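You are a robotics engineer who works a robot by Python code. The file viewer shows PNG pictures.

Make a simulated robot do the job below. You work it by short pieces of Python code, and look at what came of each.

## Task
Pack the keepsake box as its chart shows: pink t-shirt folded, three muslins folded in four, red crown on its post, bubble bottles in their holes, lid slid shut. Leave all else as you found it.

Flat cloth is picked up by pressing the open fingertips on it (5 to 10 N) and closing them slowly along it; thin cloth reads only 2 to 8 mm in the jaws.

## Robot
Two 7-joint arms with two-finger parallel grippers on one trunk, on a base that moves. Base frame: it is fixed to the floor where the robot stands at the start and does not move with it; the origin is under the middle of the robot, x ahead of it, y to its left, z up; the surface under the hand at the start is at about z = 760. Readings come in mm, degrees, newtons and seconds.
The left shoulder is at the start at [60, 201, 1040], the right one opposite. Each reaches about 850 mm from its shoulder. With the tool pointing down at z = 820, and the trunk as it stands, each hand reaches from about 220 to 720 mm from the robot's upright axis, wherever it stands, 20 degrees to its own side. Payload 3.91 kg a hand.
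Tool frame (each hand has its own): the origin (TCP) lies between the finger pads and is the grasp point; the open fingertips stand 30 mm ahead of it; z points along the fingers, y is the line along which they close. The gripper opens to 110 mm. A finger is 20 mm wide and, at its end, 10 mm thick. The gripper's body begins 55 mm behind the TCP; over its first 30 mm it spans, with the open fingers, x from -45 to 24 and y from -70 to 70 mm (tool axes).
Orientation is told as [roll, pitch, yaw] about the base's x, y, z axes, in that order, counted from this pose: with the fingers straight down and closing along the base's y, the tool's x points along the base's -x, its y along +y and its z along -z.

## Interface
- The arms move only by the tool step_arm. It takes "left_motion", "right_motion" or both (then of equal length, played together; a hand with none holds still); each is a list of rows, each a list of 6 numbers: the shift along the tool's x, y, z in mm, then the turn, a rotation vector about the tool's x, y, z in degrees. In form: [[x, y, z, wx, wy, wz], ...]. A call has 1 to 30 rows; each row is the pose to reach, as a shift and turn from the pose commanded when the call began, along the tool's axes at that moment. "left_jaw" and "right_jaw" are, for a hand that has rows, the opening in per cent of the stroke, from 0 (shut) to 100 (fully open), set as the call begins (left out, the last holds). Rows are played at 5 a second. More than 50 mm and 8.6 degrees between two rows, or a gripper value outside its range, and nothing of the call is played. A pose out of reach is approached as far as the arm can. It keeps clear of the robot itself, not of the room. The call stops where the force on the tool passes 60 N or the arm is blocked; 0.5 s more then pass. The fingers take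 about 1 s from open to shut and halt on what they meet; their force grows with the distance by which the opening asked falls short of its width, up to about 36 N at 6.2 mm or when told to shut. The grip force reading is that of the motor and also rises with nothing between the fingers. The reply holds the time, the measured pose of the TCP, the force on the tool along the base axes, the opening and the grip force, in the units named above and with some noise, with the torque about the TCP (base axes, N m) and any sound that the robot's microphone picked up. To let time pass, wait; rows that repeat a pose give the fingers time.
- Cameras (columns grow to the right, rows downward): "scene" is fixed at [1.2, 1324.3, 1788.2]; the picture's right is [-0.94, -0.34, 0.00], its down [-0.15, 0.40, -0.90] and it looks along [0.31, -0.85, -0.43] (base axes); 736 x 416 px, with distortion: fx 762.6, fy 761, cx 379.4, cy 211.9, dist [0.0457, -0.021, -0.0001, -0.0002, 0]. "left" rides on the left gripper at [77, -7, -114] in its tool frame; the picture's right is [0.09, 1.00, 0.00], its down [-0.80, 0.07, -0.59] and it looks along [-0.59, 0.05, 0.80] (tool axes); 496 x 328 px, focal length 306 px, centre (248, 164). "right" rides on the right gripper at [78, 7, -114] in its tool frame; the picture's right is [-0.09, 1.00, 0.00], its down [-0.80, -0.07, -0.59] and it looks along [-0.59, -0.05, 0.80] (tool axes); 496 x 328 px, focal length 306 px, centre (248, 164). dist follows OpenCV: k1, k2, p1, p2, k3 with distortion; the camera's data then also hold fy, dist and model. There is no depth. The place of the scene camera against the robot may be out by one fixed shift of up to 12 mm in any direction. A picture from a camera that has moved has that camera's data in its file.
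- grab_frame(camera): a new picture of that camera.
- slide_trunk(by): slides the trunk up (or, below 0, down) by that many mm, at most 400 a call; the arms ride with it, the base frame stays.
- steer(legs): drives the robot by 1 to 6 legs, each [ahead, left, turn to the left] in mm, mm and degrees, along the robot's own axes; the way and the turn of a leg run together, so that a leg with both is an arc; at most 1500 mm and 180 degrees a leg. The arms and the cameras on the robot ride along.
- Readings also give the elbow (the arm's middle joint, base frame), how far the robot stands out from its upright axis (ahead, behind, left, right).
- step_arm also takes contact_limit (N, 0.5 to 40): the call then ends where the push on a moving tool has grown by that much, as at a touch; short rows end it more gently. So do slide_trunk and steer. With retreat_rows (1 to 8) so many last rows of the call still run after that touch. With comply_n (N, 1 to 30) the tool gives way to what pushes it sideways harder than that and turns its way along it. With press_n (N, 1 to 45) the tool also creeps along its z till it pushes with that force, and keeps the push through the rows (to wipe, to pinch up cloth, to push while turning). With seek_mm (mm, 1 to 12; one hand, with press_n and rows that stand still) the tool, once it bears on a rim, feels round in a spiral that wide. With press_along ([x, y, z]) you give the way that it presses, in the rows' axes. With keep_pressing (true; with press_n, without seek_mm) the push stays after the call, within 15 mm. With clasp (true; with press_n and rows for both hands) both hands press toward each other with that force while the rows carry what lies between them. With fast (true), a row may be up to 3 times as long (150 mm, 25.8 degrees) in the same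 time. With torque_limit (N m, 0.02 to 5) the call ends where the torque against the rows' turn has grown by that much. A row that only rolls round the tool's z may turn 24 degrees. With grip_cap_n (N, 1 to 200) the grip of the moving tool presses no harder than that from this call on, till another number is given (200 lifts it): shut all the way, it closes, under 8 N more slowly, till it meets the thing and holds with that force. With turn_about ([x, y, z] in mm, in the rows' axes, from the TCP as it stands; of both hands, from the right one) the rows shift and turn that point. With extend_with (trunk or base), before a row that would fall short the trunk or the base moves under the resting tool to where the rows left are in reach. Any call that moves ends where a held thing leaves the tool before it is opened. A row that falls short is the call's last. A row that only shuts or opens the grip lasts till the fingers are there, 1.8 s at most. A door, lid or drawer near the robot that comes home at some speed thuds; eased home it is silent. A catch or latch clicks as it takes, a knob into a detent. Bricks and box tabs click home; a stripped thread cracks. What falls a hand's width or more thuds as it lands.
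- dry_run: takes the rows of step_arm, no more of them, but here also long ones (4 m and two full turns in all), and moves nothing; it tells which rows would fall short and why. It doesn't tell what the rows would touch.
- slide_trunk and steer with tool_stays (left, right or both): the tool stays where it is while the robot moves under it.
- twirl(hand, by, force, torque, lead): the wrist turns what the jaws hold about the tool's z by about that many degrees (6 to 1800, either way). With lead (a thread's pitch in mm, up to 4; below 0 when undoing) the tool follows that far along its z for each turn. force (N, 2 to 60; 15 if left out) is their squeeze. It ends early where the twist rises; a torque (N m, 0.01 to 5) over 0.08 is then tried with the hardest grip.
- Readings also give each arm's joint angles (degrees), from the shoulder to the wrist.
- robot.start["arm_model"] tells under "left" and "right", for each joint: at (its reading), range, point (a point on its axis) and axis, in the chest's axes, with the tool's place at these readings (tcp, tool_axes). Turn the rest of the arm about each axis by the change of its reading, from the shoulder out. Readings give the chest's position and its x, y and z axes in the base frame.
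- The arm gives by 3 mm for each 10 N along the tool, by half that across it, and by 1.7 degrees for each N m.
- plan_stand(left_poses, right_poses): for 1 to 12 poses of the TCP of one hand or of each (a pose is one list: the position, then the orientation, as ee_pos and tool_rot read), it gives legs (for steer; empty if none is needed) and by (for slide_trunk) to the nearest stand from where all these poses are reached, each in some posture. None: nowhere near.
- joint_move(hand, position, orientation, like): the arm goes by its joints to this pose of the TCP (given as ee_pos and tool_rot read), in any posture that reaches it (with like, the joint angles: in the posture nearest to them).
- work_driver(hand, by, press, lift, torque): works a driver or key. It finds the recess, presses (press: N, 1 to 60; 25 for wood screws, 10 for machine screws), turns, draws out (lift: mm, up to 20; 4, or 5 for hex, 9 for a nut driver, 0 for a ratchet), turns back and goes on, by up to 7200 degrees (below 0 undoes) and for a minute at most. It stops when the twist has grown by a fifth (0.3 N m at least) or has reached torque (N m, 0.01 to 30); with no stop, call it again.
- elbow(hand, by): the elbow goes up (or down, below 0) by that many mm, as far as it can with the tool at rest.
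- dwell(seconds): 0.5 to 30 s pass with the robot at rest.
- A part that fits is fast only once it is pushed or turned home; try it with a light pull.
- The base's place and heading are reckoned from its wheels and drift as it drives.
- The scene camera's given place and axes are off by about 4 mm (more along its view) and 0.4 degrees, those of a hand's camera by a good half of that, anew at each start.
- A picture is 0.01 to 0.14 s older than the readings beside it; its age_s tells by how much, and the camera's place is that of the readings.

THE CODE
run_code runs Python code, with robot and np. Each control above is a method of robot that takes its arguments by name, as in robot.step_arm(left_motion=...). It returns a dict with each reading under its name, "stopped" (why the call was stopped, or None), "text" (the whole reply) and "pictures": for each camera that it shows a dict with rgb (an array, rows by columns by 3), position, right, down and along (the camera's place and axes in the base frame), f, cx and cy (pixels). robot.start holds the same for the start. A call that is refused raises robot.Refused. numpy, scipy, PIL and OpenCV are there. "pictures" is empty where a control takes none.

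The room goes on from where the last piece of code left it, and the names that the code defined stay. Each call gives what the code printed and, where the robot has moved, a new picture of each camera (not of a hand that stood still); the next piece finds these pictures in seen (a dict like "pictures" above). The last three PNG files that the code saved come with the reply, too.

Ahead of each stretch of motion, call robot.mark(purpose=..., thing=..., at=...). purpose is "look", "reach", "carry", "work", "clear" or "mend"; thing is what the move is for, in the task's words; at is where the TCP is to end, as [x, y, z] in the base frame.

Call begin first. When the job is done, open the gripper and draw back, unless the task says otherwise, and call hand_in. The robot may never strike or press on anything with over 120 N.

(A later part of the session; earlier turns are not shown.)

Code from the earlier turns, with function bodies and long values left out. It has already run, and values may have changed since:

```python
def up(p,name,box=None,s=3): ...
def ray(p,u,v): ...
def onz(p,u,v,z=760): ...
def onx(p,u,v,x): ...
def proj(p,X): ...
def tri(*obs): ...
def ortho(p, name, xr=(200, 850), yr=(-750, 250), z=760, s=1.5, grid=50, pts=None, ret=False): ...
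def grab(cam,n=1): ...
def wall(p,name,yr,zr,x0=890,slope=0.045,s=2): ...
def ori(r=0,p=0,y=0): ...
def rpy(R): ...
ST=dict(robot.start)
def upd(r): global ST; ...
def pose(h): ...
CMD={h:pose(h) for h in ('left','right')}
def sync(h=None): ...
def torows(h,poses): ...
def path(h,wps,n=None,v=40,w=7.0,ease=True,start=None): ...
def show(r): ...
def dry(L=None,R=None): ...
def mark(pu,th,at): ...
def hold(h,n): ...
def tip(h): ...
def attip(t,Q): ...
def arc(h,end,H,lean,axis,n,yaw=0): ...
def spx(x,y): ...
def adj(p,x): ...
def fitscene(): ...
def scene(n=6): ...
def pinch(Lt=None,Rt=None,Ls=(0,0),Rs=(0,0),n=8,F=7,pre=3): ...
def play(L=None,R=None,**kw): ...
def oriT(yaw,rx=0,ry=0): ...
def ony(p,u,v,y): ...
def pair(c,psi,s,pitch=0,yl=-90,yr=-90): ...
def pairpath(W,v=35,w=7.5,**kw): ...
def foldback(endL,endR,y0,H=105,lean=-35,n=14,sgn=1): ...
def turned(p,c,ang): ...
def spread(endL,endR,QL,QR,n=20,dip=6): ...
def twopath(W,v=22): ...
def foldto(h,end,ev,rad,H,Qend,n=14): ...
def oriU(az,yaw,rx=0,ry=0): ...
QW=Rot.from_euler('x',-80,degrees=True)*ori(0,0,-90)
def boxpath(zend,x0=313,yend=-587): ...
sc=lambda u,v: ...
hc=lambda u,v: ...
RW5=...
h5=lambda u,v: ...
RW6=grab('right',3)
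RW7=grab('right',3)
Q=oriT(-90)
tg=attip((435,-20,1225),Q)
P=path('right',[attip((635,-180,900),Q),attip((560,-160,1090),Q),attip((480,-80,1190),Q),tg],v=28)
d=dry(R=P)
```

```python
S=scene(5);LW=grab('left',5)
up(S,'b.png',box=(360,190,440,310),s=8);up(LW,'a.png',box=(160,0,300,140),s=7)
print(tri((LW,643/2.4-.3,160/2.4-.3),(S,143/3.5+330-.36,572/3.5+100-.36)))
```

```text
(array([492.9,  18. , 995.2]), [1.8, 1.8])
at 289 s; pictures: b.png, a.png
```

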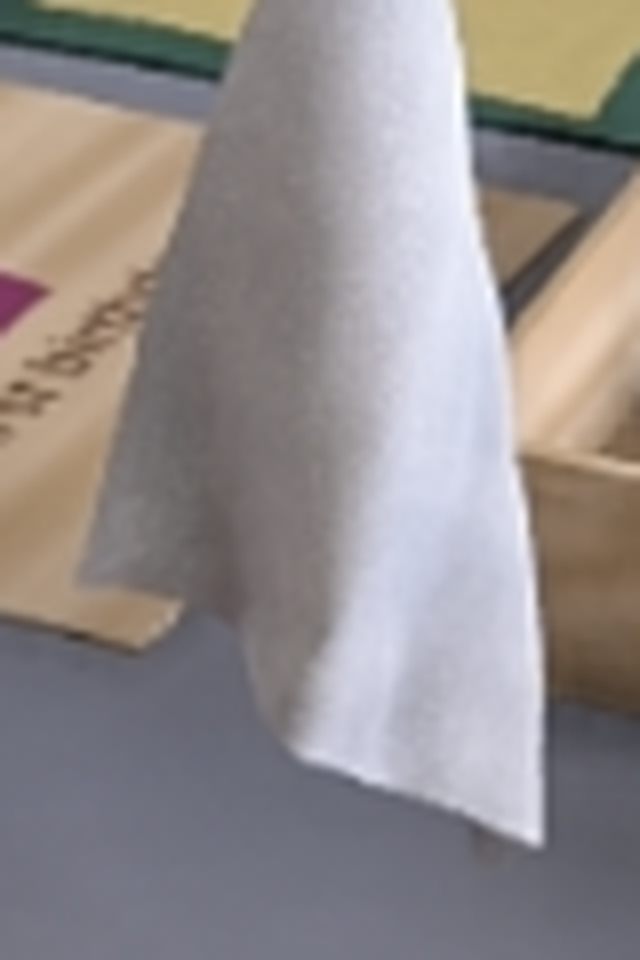

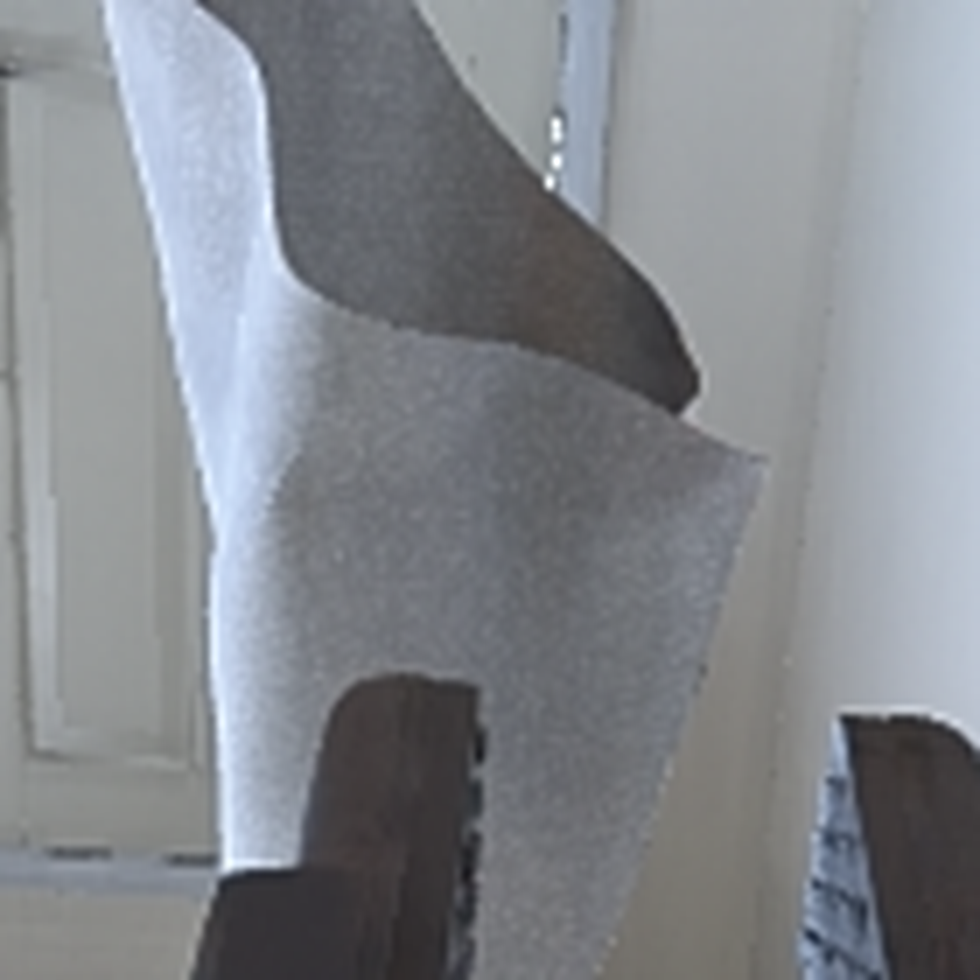

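```python
Ls=lambda u,v:(LW,u/7+160-.43,v/7-.43)
Ss=lambda u,v:(S,u/8+360-.44,v/8+190-.44)
print(tri(Ls(768,460),Ss(75,585)))
ed=np.array([(75,585),(130,592),(180,603),(235,622),(245,670),(265,720),(295,755),(400,790),(545,848)],float)
E=np.concatenate([np.linspace(ed[i],ed[i+1],30) for i in range(len(ed)-1)])
for q in [(720,435),(680,415),(600,372),(520,347),(400,325),(290,275),(270,200)]:
    res=[tri(Ls(*q),Ss(*e)) for e in E];k=np.argmin([x[1][0]+np.linalg.norm(tri(Ls(*q),Ss(*e))[0]-0)*0 for x,e in zip(res,E)])
    print(q,E[k].round(),res[k])
```

```text
(array([495.7,  16.9, 994.5]), [0.7, 0.7])
(720, 435) [103. 589.] (array([488.6,  12.6, 992.1]), [0.0, 0.0])
(680, 415) [132. 592.] (array([482. ,   8.7, 990.1]), [0.1, 0.1])
(600, 372) [189. 606.] (array([468.2,   2.3, 985.2]), [0.1, 0.1])
(520, 347) [236. 625.] (array([454.9,   3.1, 982.4]), [0.0, 0.0])
(400, 325) [260. 708.] (array([437.6,  33.6, 977.4]), [0.0, 0.0])
(290, 275) [302. 757.] (array([422.5,  43.6, 971. ]), [0.2, 0.2])
(270, 200) [335. 768.] (array([417.7,  31.4, 962. ]), [0.0, 0.0])
at 289 s; pictures: none, as the robot has not moved
```

```python
QR=oriT(-30)
tl=attip((435,105,1003),QW)
mark('reach','white muslin second corner',tl[0])
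PR=path('right',[attip((435,-20,1225),QR)],n=12)
PL=path('left',[tl],n=12)
d=dry(L=PL,R=PR);print(d['text'][:300])
if 'every row' in d['text']:
    play(L=PL,R=PR,lj=22)
    robot.dwell(seconds=1.5)
    S=scene(4);LW=grab('left',4)
    up(S,'b.png',box=(360,190,460,320),s=7);up(LW,'a.png',s=2.4)
```

```text
every row is in reach
every row is in reach
t=292.5 stop=None
 l p=[435.0, 136.2, 1007.5] rot=[1.3, -80.2, -91.6] F=[-0.4, 0.3, -0.2] w=24.1 g=0.2
 r p=[434.8, -19.3, 1255.2] rot=[0.2, 0.1, -30.1] F=[-0.2, 0.0, -0.5] w=1.7 g=22.0
  left joints allow a turn about the tool's z of: [130.0, -310.0]
  right joints allow a turn about the tool's z of: [110.0, -240.0]
at 294 s; pictures: scene, right, left, b.png, a.png
```

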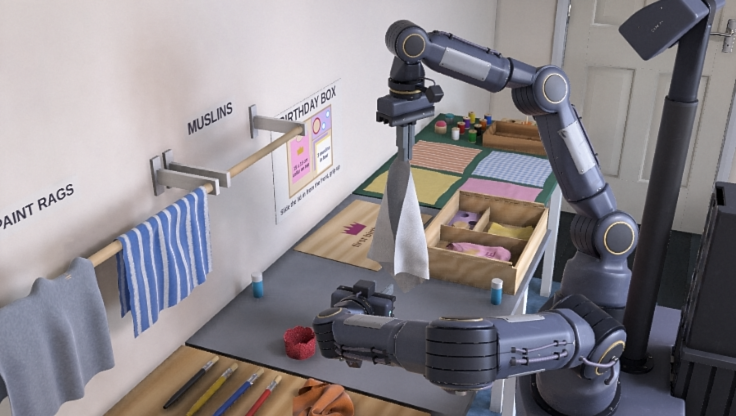

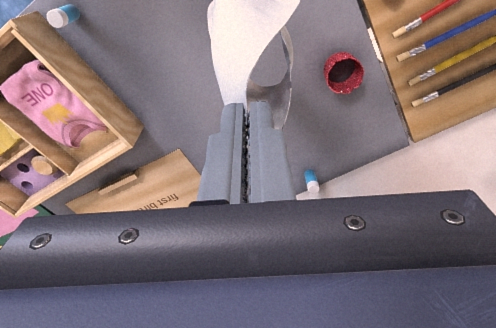

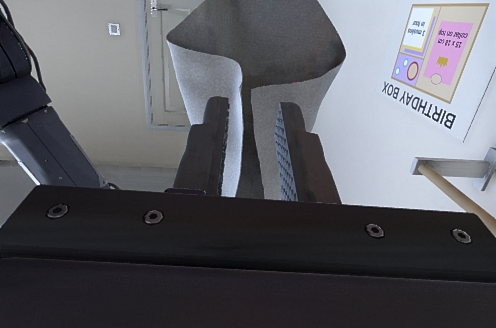

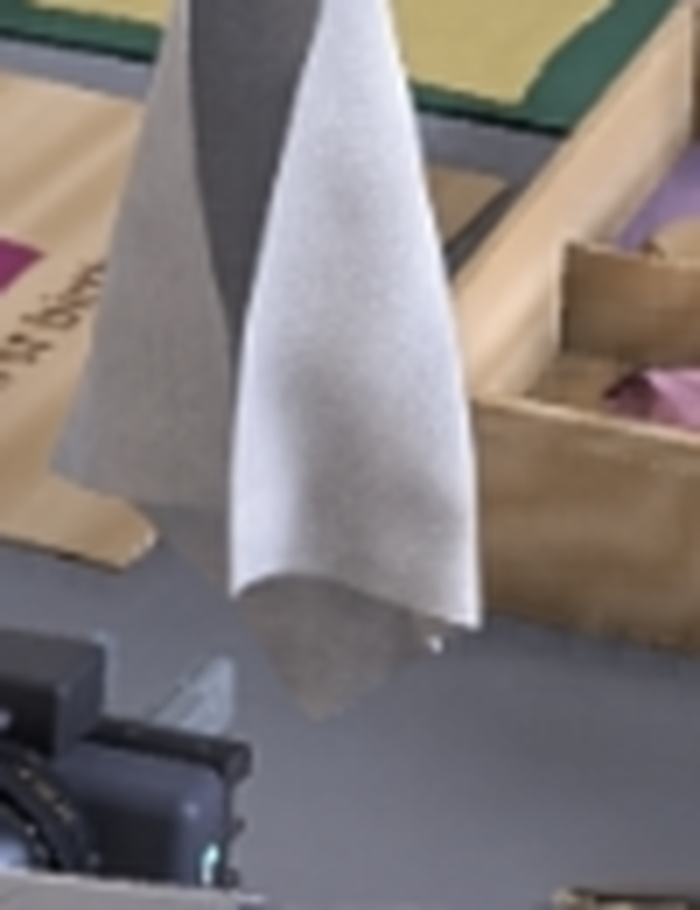

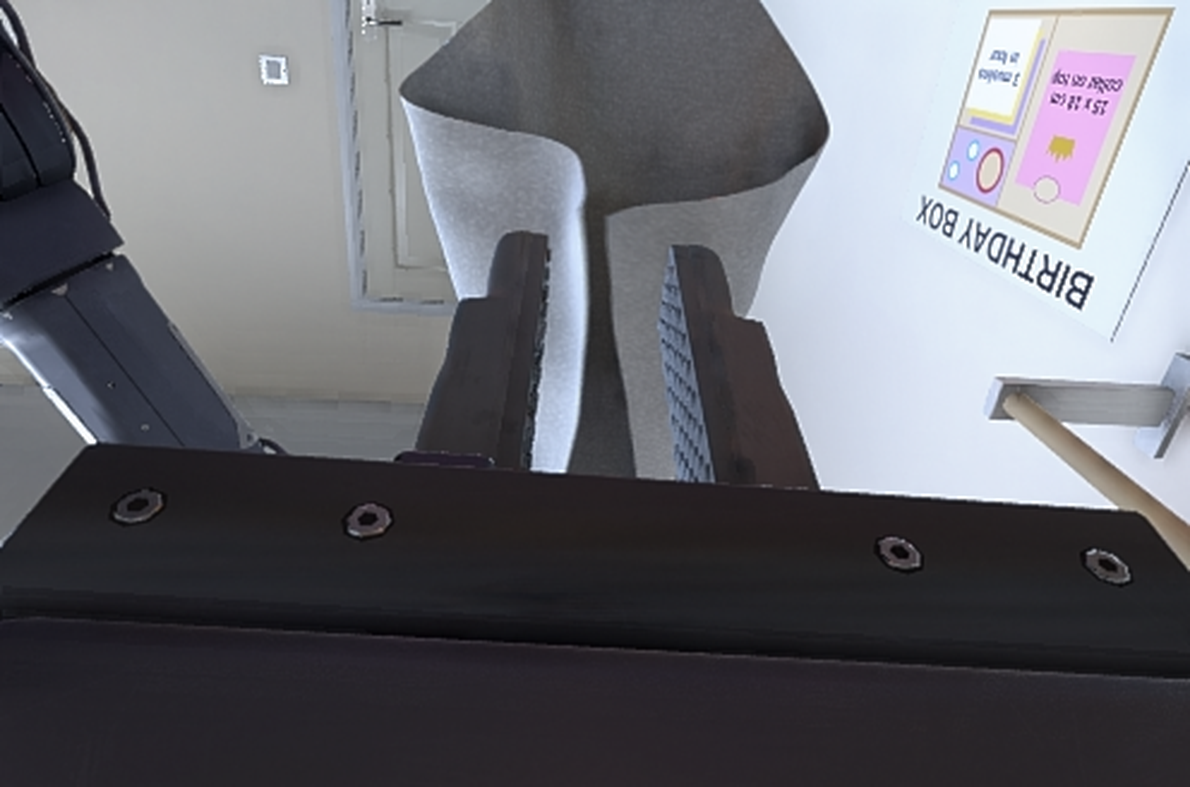

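```python
S=scene(5);LW=grab('left',6)
up(S,'b.png',box=(380,240,420,290),s=16);up(LW,'a.png',box=(210,40,290,130),s=10)
print(tri((LW,585/2.4-.3,203/2.4-.3),(S,233/7+360-.43,597/7+190-.43)))
print('other',onx(LW,608/2.4-.3,215/2.4-.3,437) )
for y in (20,0,-20): print(ony(LW,608/2.4-.3,215/2.4-.3,y), proj(S,ony(LW,608/2.4-.3,215/2.4-.3,y)))
```

```text
(array([430.9,  49.5, 995.3]), [0.2, 0.2])
other [437.   71.8 993.2]
[ 439.2   20.  1005. ] [393.5 263.4]
[ 440.1    0.  1009.5] [396.2 257. ]
[ 440.9  -20.  1014. ] [398.9 250.7]
at 296 s; pictures: b.png, a.png
```

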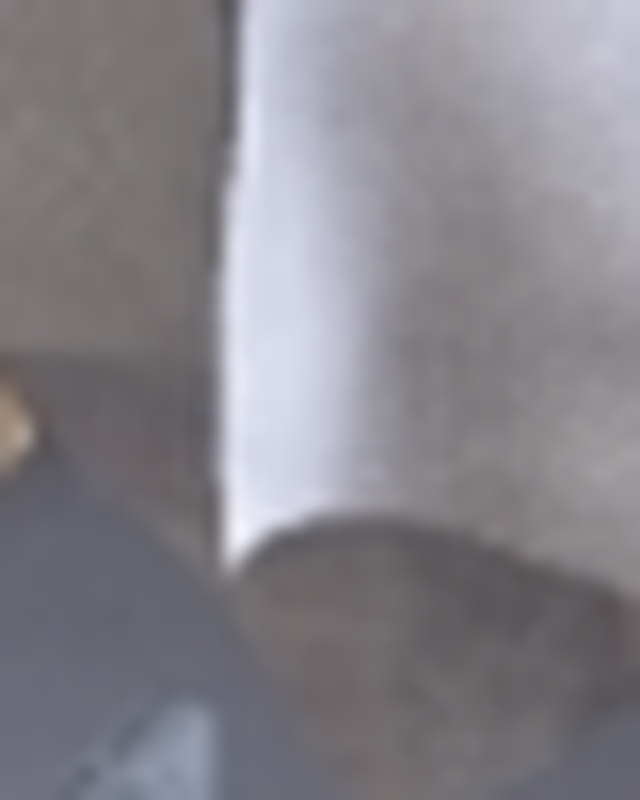

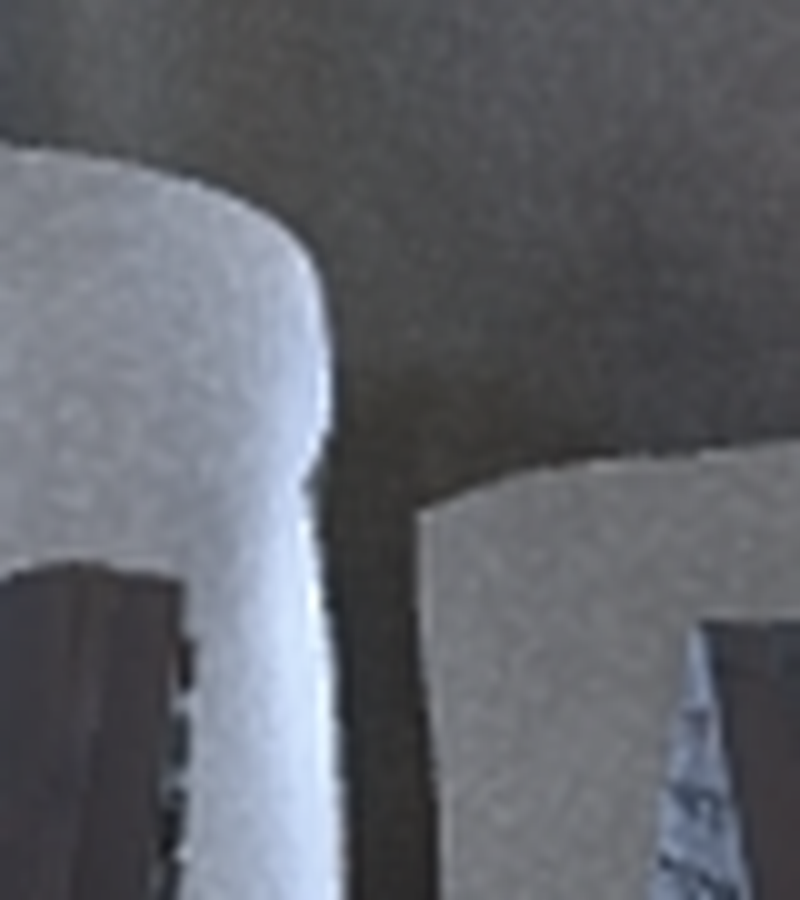

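```python
c,e=tri((LW,239.9,88.0),(S,393.8,275.7));print(c,e)
tl=attip(c+[1.0,-19,8],QW)
mark('reach','white muslin second corner',tl[0])
PL=path('left',[attip(c+[1.0,15,12],QW),tl],v=16)
play(L=PL)
LW=grab('left',3);up(LW,'a.png',s=2.4)
S=scene(3);up(S,'b.png',box=(360,190,460,320),s=7)
```

```text
[428.   54.1 996.8] [0.9, 0.9]
t=297.8 stop=None
 l p=[428.8, 66.2, 1009.5] rot=[1.3, -80.2, -91.7] F=[-0.4, 0.1, 0.2] w=24.1 g=0.0
 r p=[434.7, -19.5, 1255.2] rot=[0.2, 0.1, -30.1] F=[-0.2, 0.1, -0.4] w=1.7 g=21.4
  left joints allow a turn about the tool's z of: [130.0, -310.0]
at 298 s; pictures: scene, left, a.png, b.png
```

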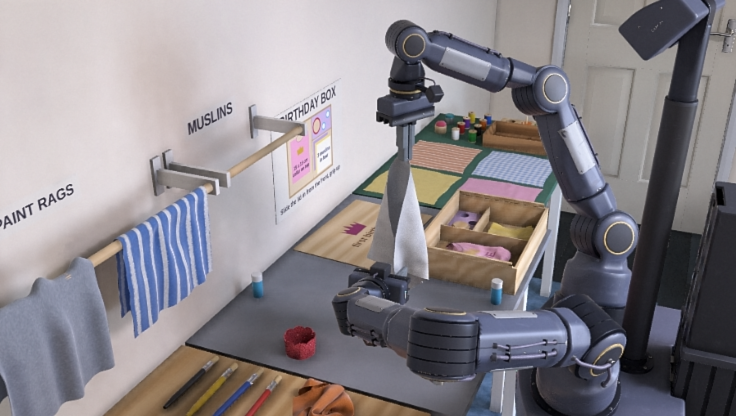

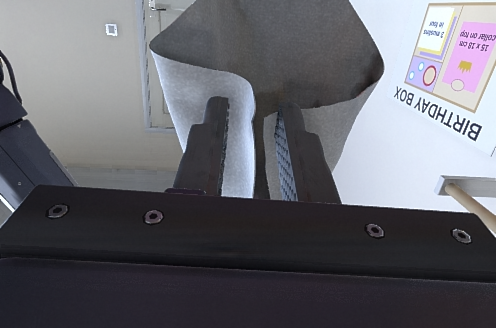

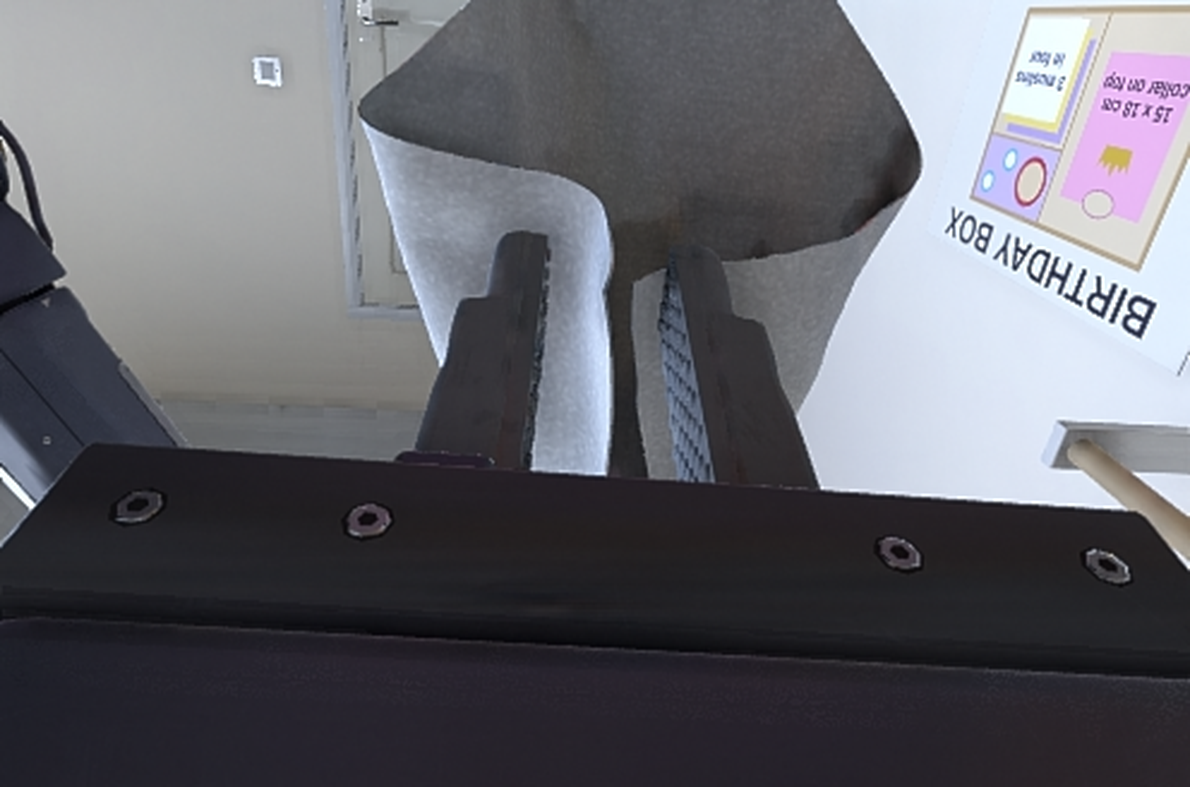

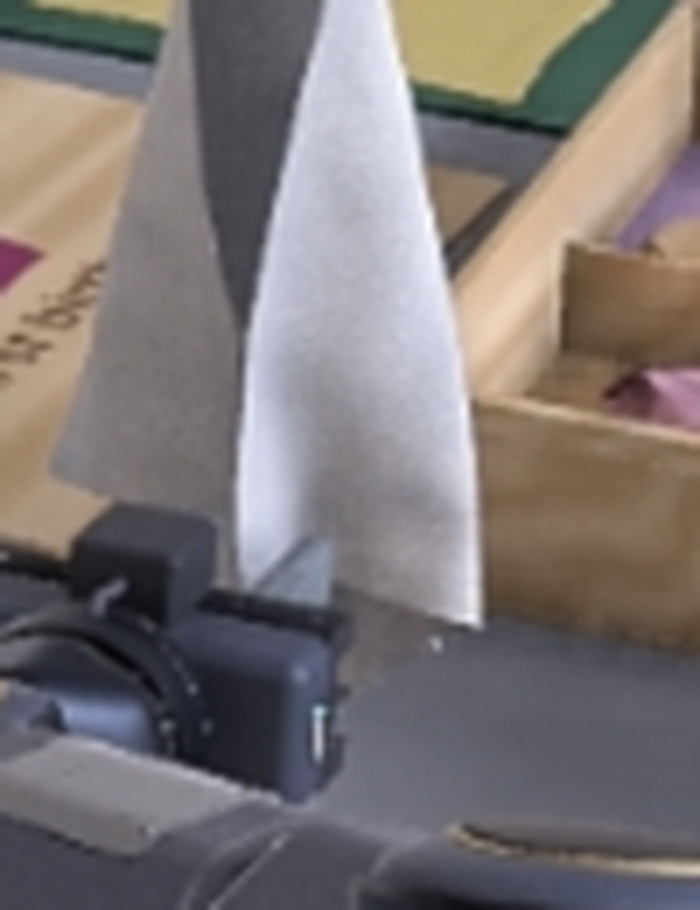

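```python
c2,e=tri((LW,603/2.4-.3,290/2.4-.3),(S,393.8+0.8,275.7));print(c2,e)
p,Q=pose('left');print(Q.inv().apply(c2-p),Q.inv().apply(c-p))
play(L=hold('left',5),lj=0,grip_cap_n=22)
LW=grab('left',3);up(LW,'a.png',s=2.4)
print(tip('left'),tip('right'),np.linalg.norm(tip('left')-tip('right')))
```

```text
[427.1  54.4 997.4] [1.9, 1.9]
[ 9.9 -1.6 13.6] [10.5 -0.8 14.1]
t=300.0 stop=None
 l p=[428.9, 66.3, 1009.4] rot=[1.2, -80.2, -91.6] F=[-0.1, 0.3, 0.3] w=1.7 g=21.6
 r p=[434.7, -19.5, 1255.2] rot=[0.2, 0.1, -30.1] F=[-0.2, 0.1, -0.6] w=1.7 g=21.9
  left_mean force: [-0.14, 0.36, 0.15]
  right_mean force: [-0.25, 0.08, -0.49]
  left joints allow a turn about the tool's z of: [130.0, -310.0]
[ 429.    35.1 1004.8] [ 435.  -20. 1225.] 227.0779448530693
at 300 s; pictures: scene, left, a.png
```

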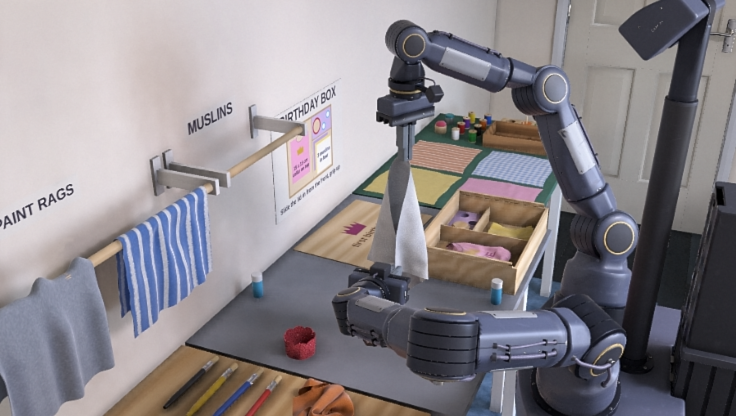

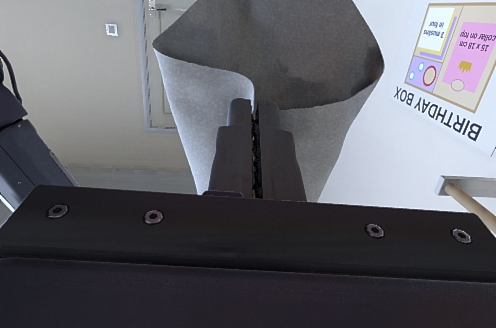

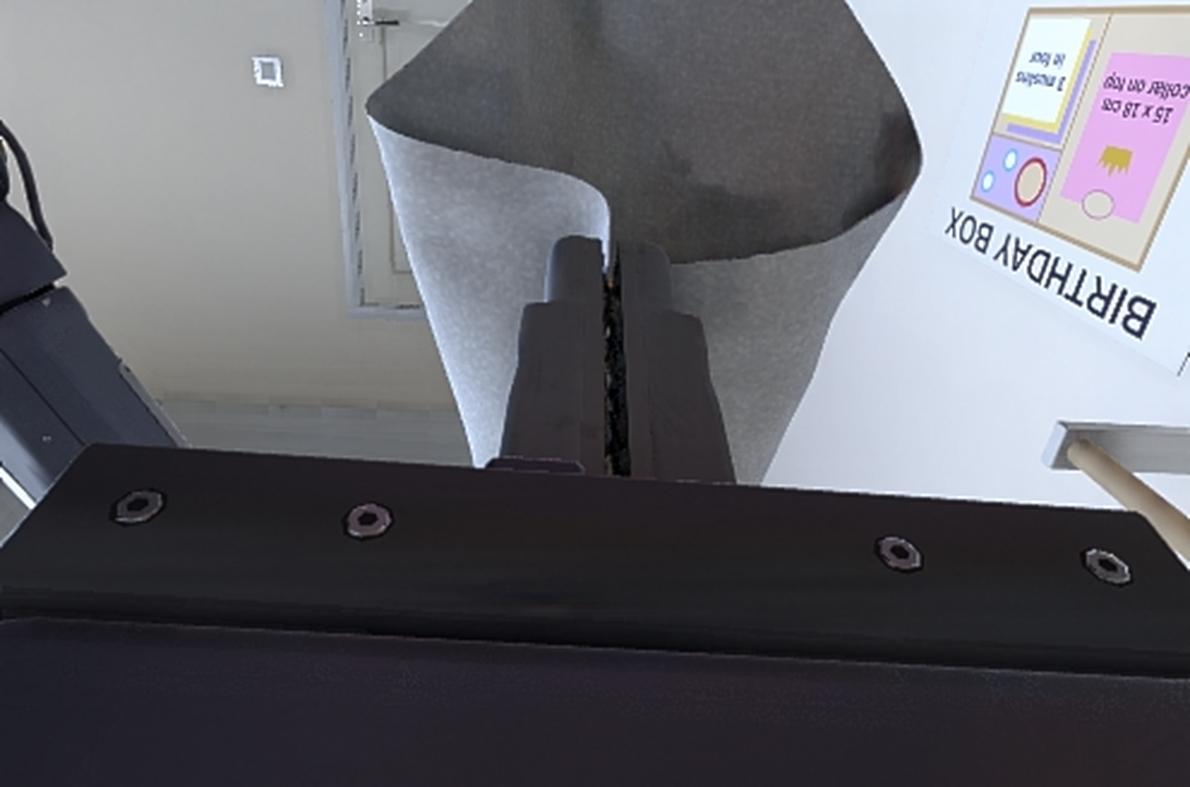

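```python
QL=oriT(0,0,0);QR=oriT(0,0,12)
L,R=spread((296,-72,1045),(526,-72,1047),QL,QR,n=21,dip=8)
d=dry(L=L,R=R);print(d['text'][:600])
```

```text
every row is in reach
every row is in reach
at 300 s; pictures: scene
```

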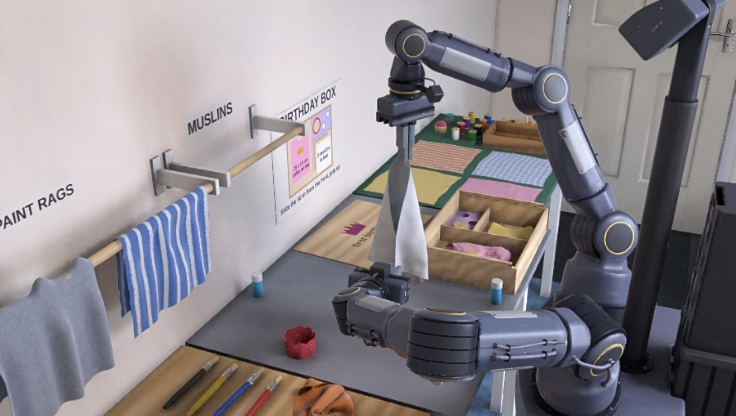

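```python
mark('work','white muslin',R[-1][0])
play(L=L,R=R)
robot.dwell(seconds=1)
S=scene(3);up(S,'b.png',box=(330,120,560,400),s=3.5)
LW=grab('left',3);up(LW,'a.png',s=2);RW=grab('right',3);up(RW,'c.png',s=2)
print(ST['left_elbow'] if 'left_elbow' in ST else list(ST.keys()))
```

```text
t=305.2 stop=None
 l p=[295.5, -69.6, 1074.1] rot=[-0.1, -0.3, -0.2] F=[0.5, 0.0, -0.3] w=1.7 g=21.8
 r p=[531.6, -71.3, 1076.3] rot=[0.1, 12.0, -0.1] F=[-0.3, 0.0, -0.4] w=1.7 g=21.8
  left joints allow a turn about the tool's z of: [280.0, -120.0]
  right joints allow a turn about the tool's z of: [140.0, -210.0]
[190.0, 206.0, 1352.0]
at 306 s; pictures: scene, right, left, b.png, a.png, c.png
```

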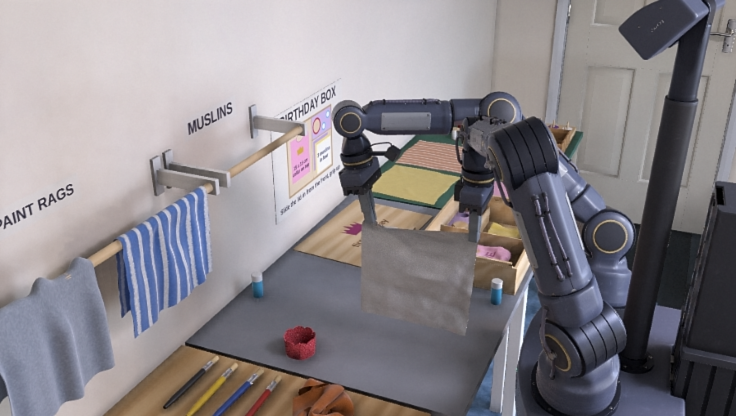

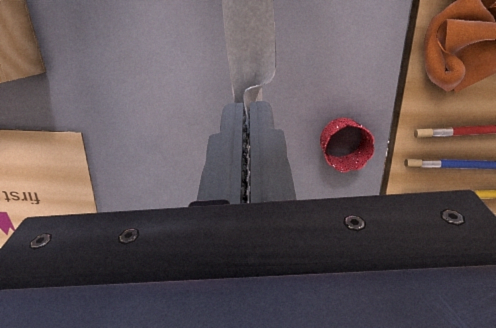

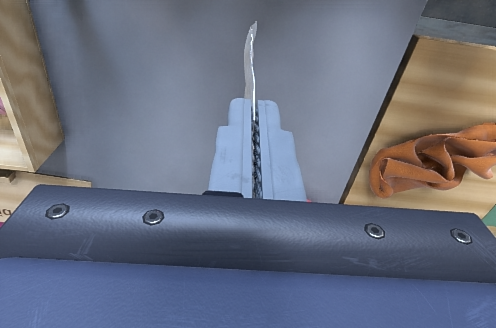

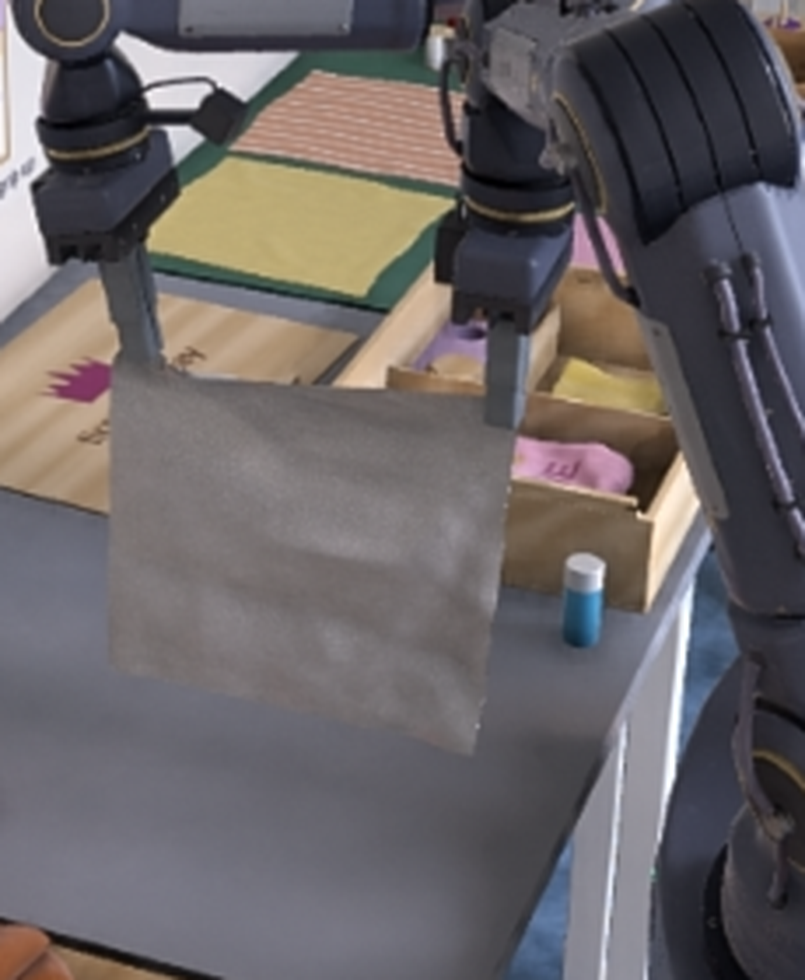

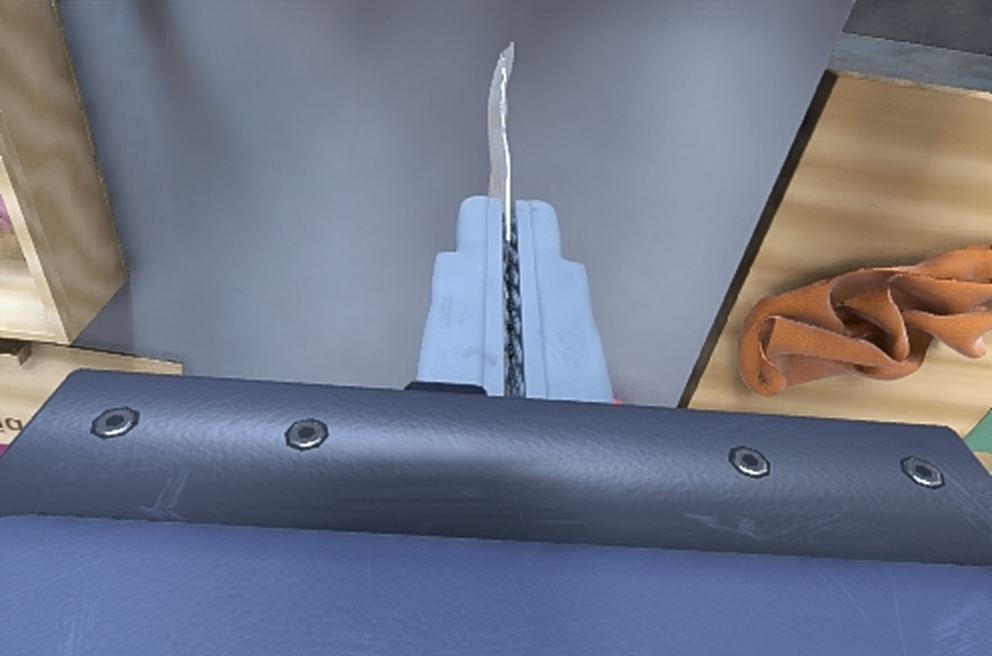

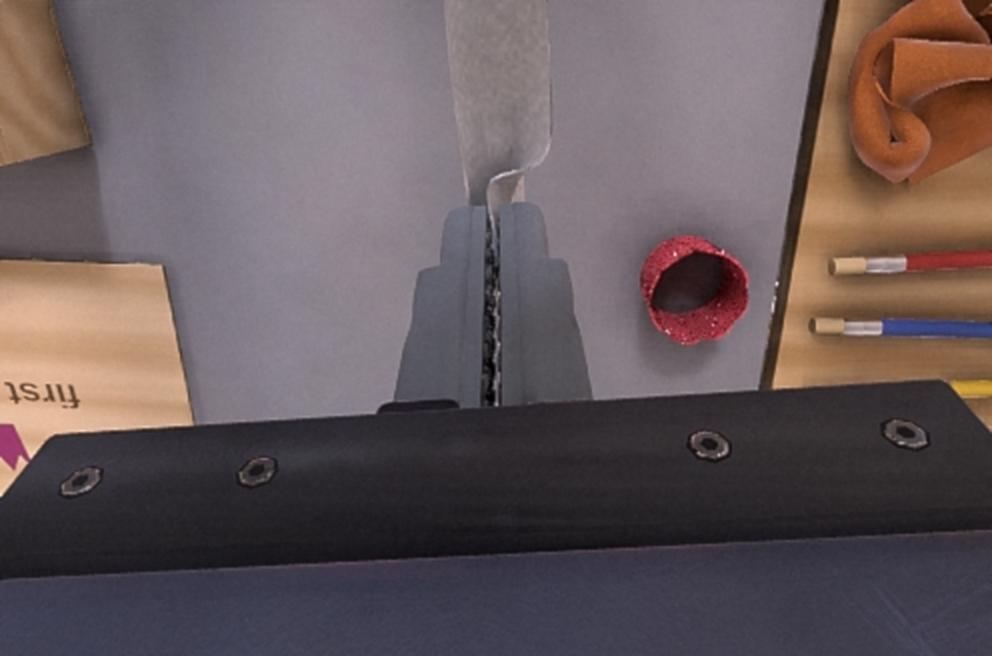

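```python
RCR1=RW
for u,v in [(110,665),(474,754),(112,368),(516,428),(330,390)]:
    print(ony(S,u/3.5+330-.36,v/3.5+120-.36,-71))
W=[((296,-66,1000),(526,-66,1002)),((296,-30,965),(526,-30,967)),((296,40,915),(526,40,917)),((296,118,874),(526,118,876))]
L,R=twopath(W,v=22)
d=dry(L=L,R=R);print(d['text'][:300],len(L))
```

```text
[548.3 -71.  811.7]
[299.2 -71.  798.9]
[ 544.6  -71.  1034.1]
[ 285.2  -71.  1037.6]
[ 401.6  -71.  1043.2]
every row is in reach
every row is in reach 14
at 306 s; pictures: scene
```

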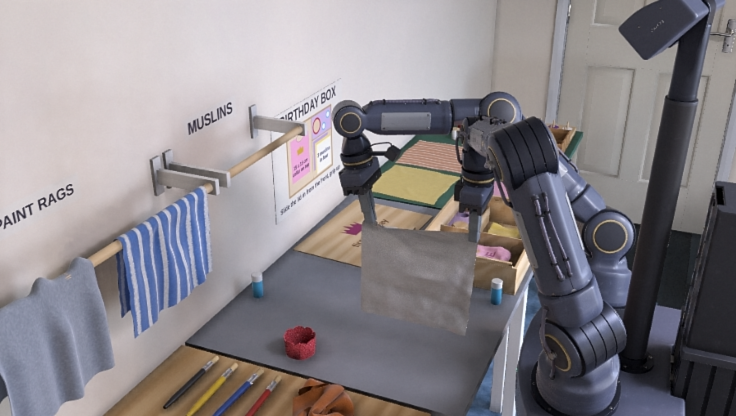

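```python
W=[((296,-62,1003),(526,-62,1005)),((296,-26,968),(526,-26,970)),((296,40,917),(526,40,919)),((296,112,874),(526,112,876))]
L,R=twopath(W,v=20)
mark('work','white muslin',R[-1][0])
play(L=L,R=R)
S=scene(4);up(S,'b.png',box=(270,220,520,400),s=4)
LW=grab('left',3);up(LW,'a.png',s=2);RW=grab('right',3);up(RW,'c.png',s=2)
```

```text
t=310.3 stop=None
 l p=[297.0, 111.5, 904.7] rot=[-0.2, -0.3, -0.2] F=[0.5, 0.1, -0.2] w=1.7 g=22.0
 r p=[531.2, 112.8, 905.2] rot=[0.1, 12.0, -0.1] F=[-0.4, 0.0, -0.4] w=1.7 g=21.7
  left joints allow a turn about the tool's z of: [260.0, -210.0]
  right joints allow a turn about the tool's z of: [140.0, -220.0]
at 310 s; pictures: scene, right, left, b.png, a.png, c.png
```

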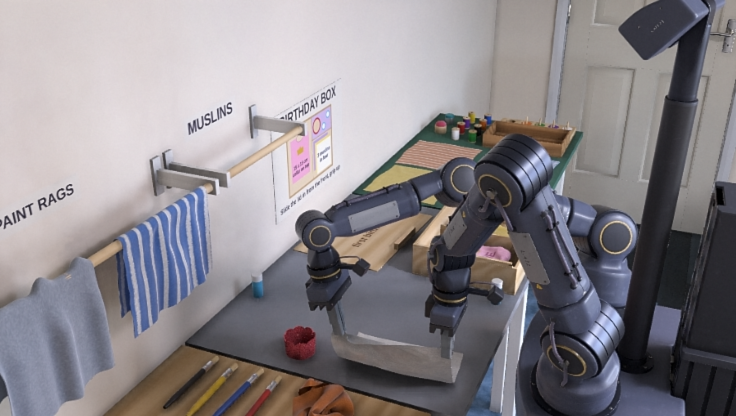

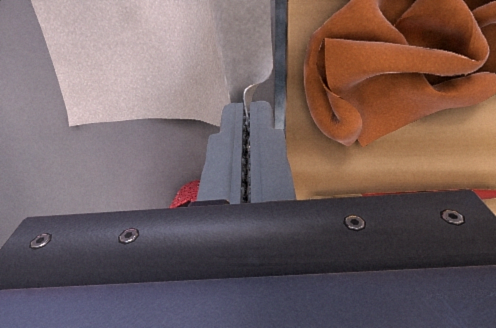

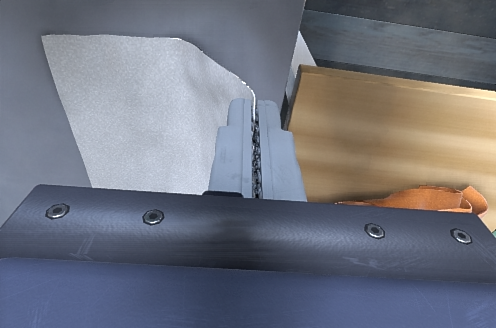

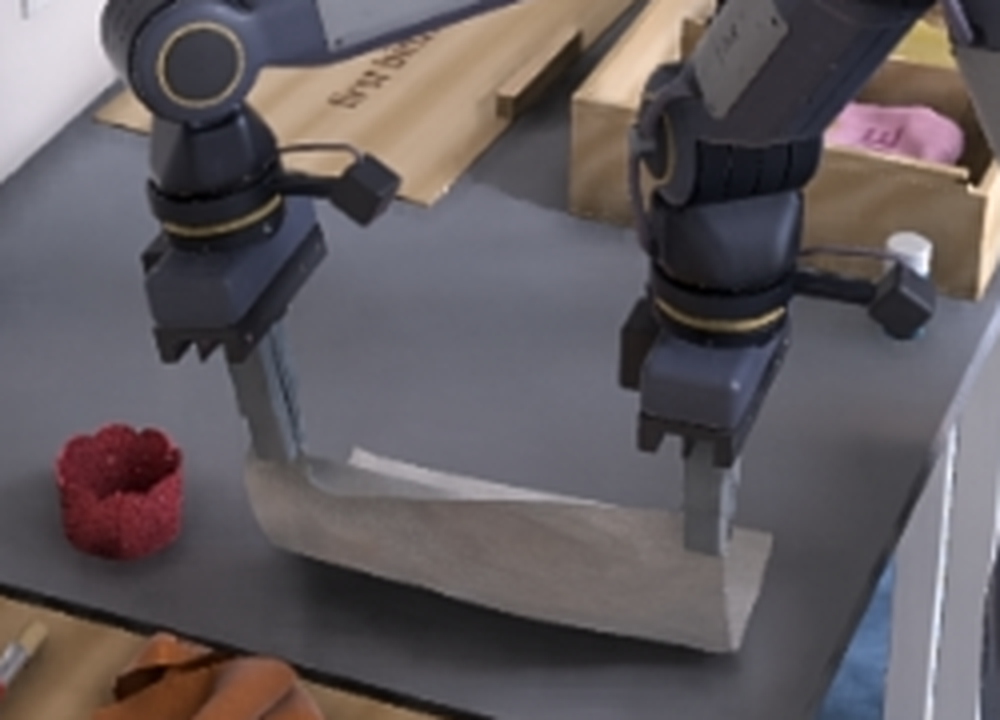

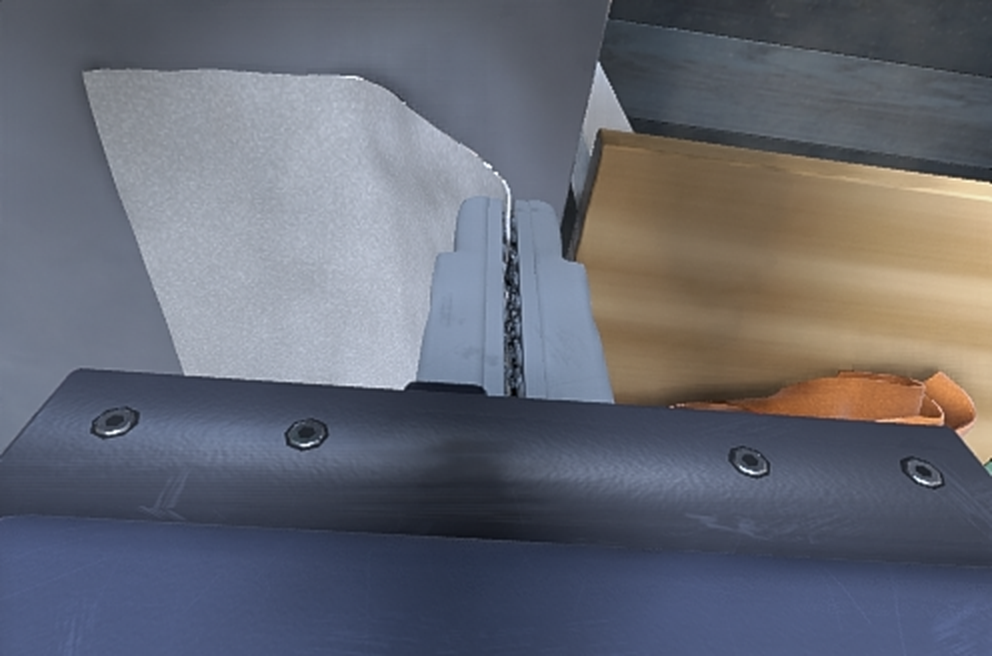

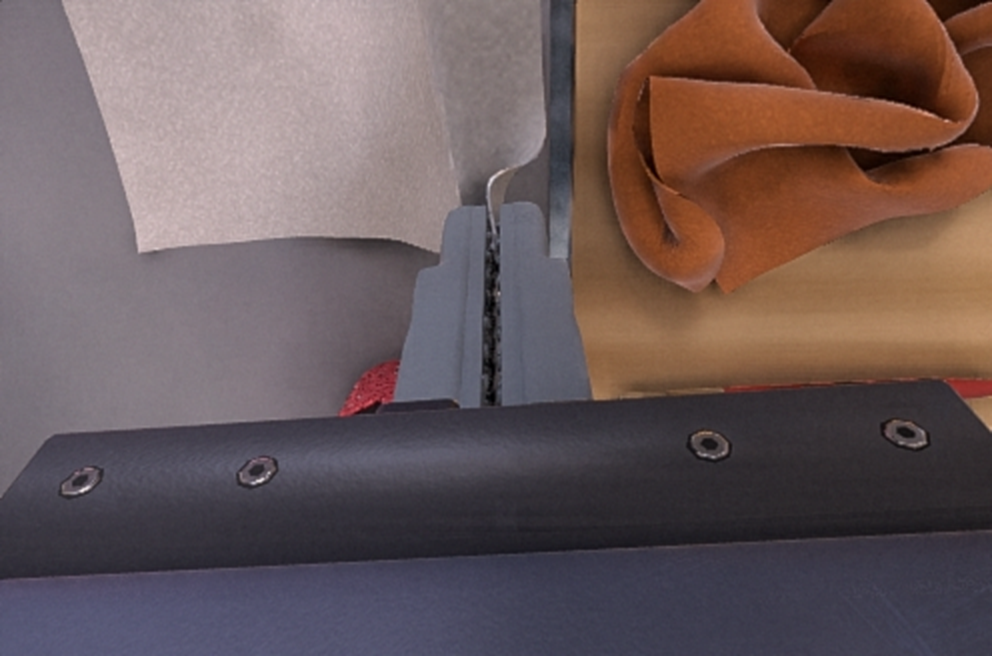

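```python
cL=onz(LW,83/2-.25,71/2-.25,762);cR=onz(RW,139/2-.25,253/2-.25,762)
print(cL,cR,onz(S,772/4+270-.37,534/4+220-.37,762),onz(S,355/4+270-.37,447/4+220-.37,762))
print(tri((RW,139/2-.25,253/2-.25),(S,355/4+270-.37,447/4+220-.37)))
print(onz(LW,330/2,76/2,762),onz(RW,330/2,237/2,762),onz(LW,185/2,375/2,762),onz(RW,62/2,0,762))
print(np.linalg.norm(cL-cR))
```

```text
[295.6 -54.  762. ] [548.9 -59.2 762. ] [298.7 -53.3 762. ] [548.9 -53.6 762. ]
(array([551.7, -63.4, 755. ]), [1.0, 1.0])
[289.5  44.1 762. ] [549.1  31.4 762. ] [456.2 -48.7 762. ] [445.2 -55.1 762. ]
253.38051115060804
at 310 s; pictures: none, as the robot has not moved
```

```python
L=foldto('left',(303,-25,773),(0.02,1),96,104,oriT(0,33,0),n=14)
R=foldto('right',(532,-30,775),(0.02,1),96,104,oriT(0,33,12),n=14)
d=dry(L=L,R=R);print(d['text'][:300],len(L))
if 'every row' in d['text']:
    mark('work','white muslin',R[-1][0])
    play(L=L,R=R)
    S=scene(4);up(S,'b.png',box=(270,220,520,400),s=4)
    LW=grab('left',3);up(LW,'a.png',s=2);RW=grab('right',3);up(RW,'c.png',s=2)
```

```text
every row is in reach
every row is in reach 14
t=314.3 stop=None
 l p=[302.9, -42.0, 798.9] rot=[32.7, -0.1, -0.2] F=[0.4, -0.3, -0.1] w=1.7 g=22.0
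 r p=[535.6, -46.4, 799.5] rot=[33.2, 12.1, 0.0] F=[-0.3, 0.1, -0.2] w=1.7 g=21.5
  left joints allow a turn about the tool's z of: [280.0, -140.0]
  right joints allow a turn about the tool's z of: [190.0, -210.0]
at 314 s; pictures: scene, right, left, b.png, a.png, c.png
```

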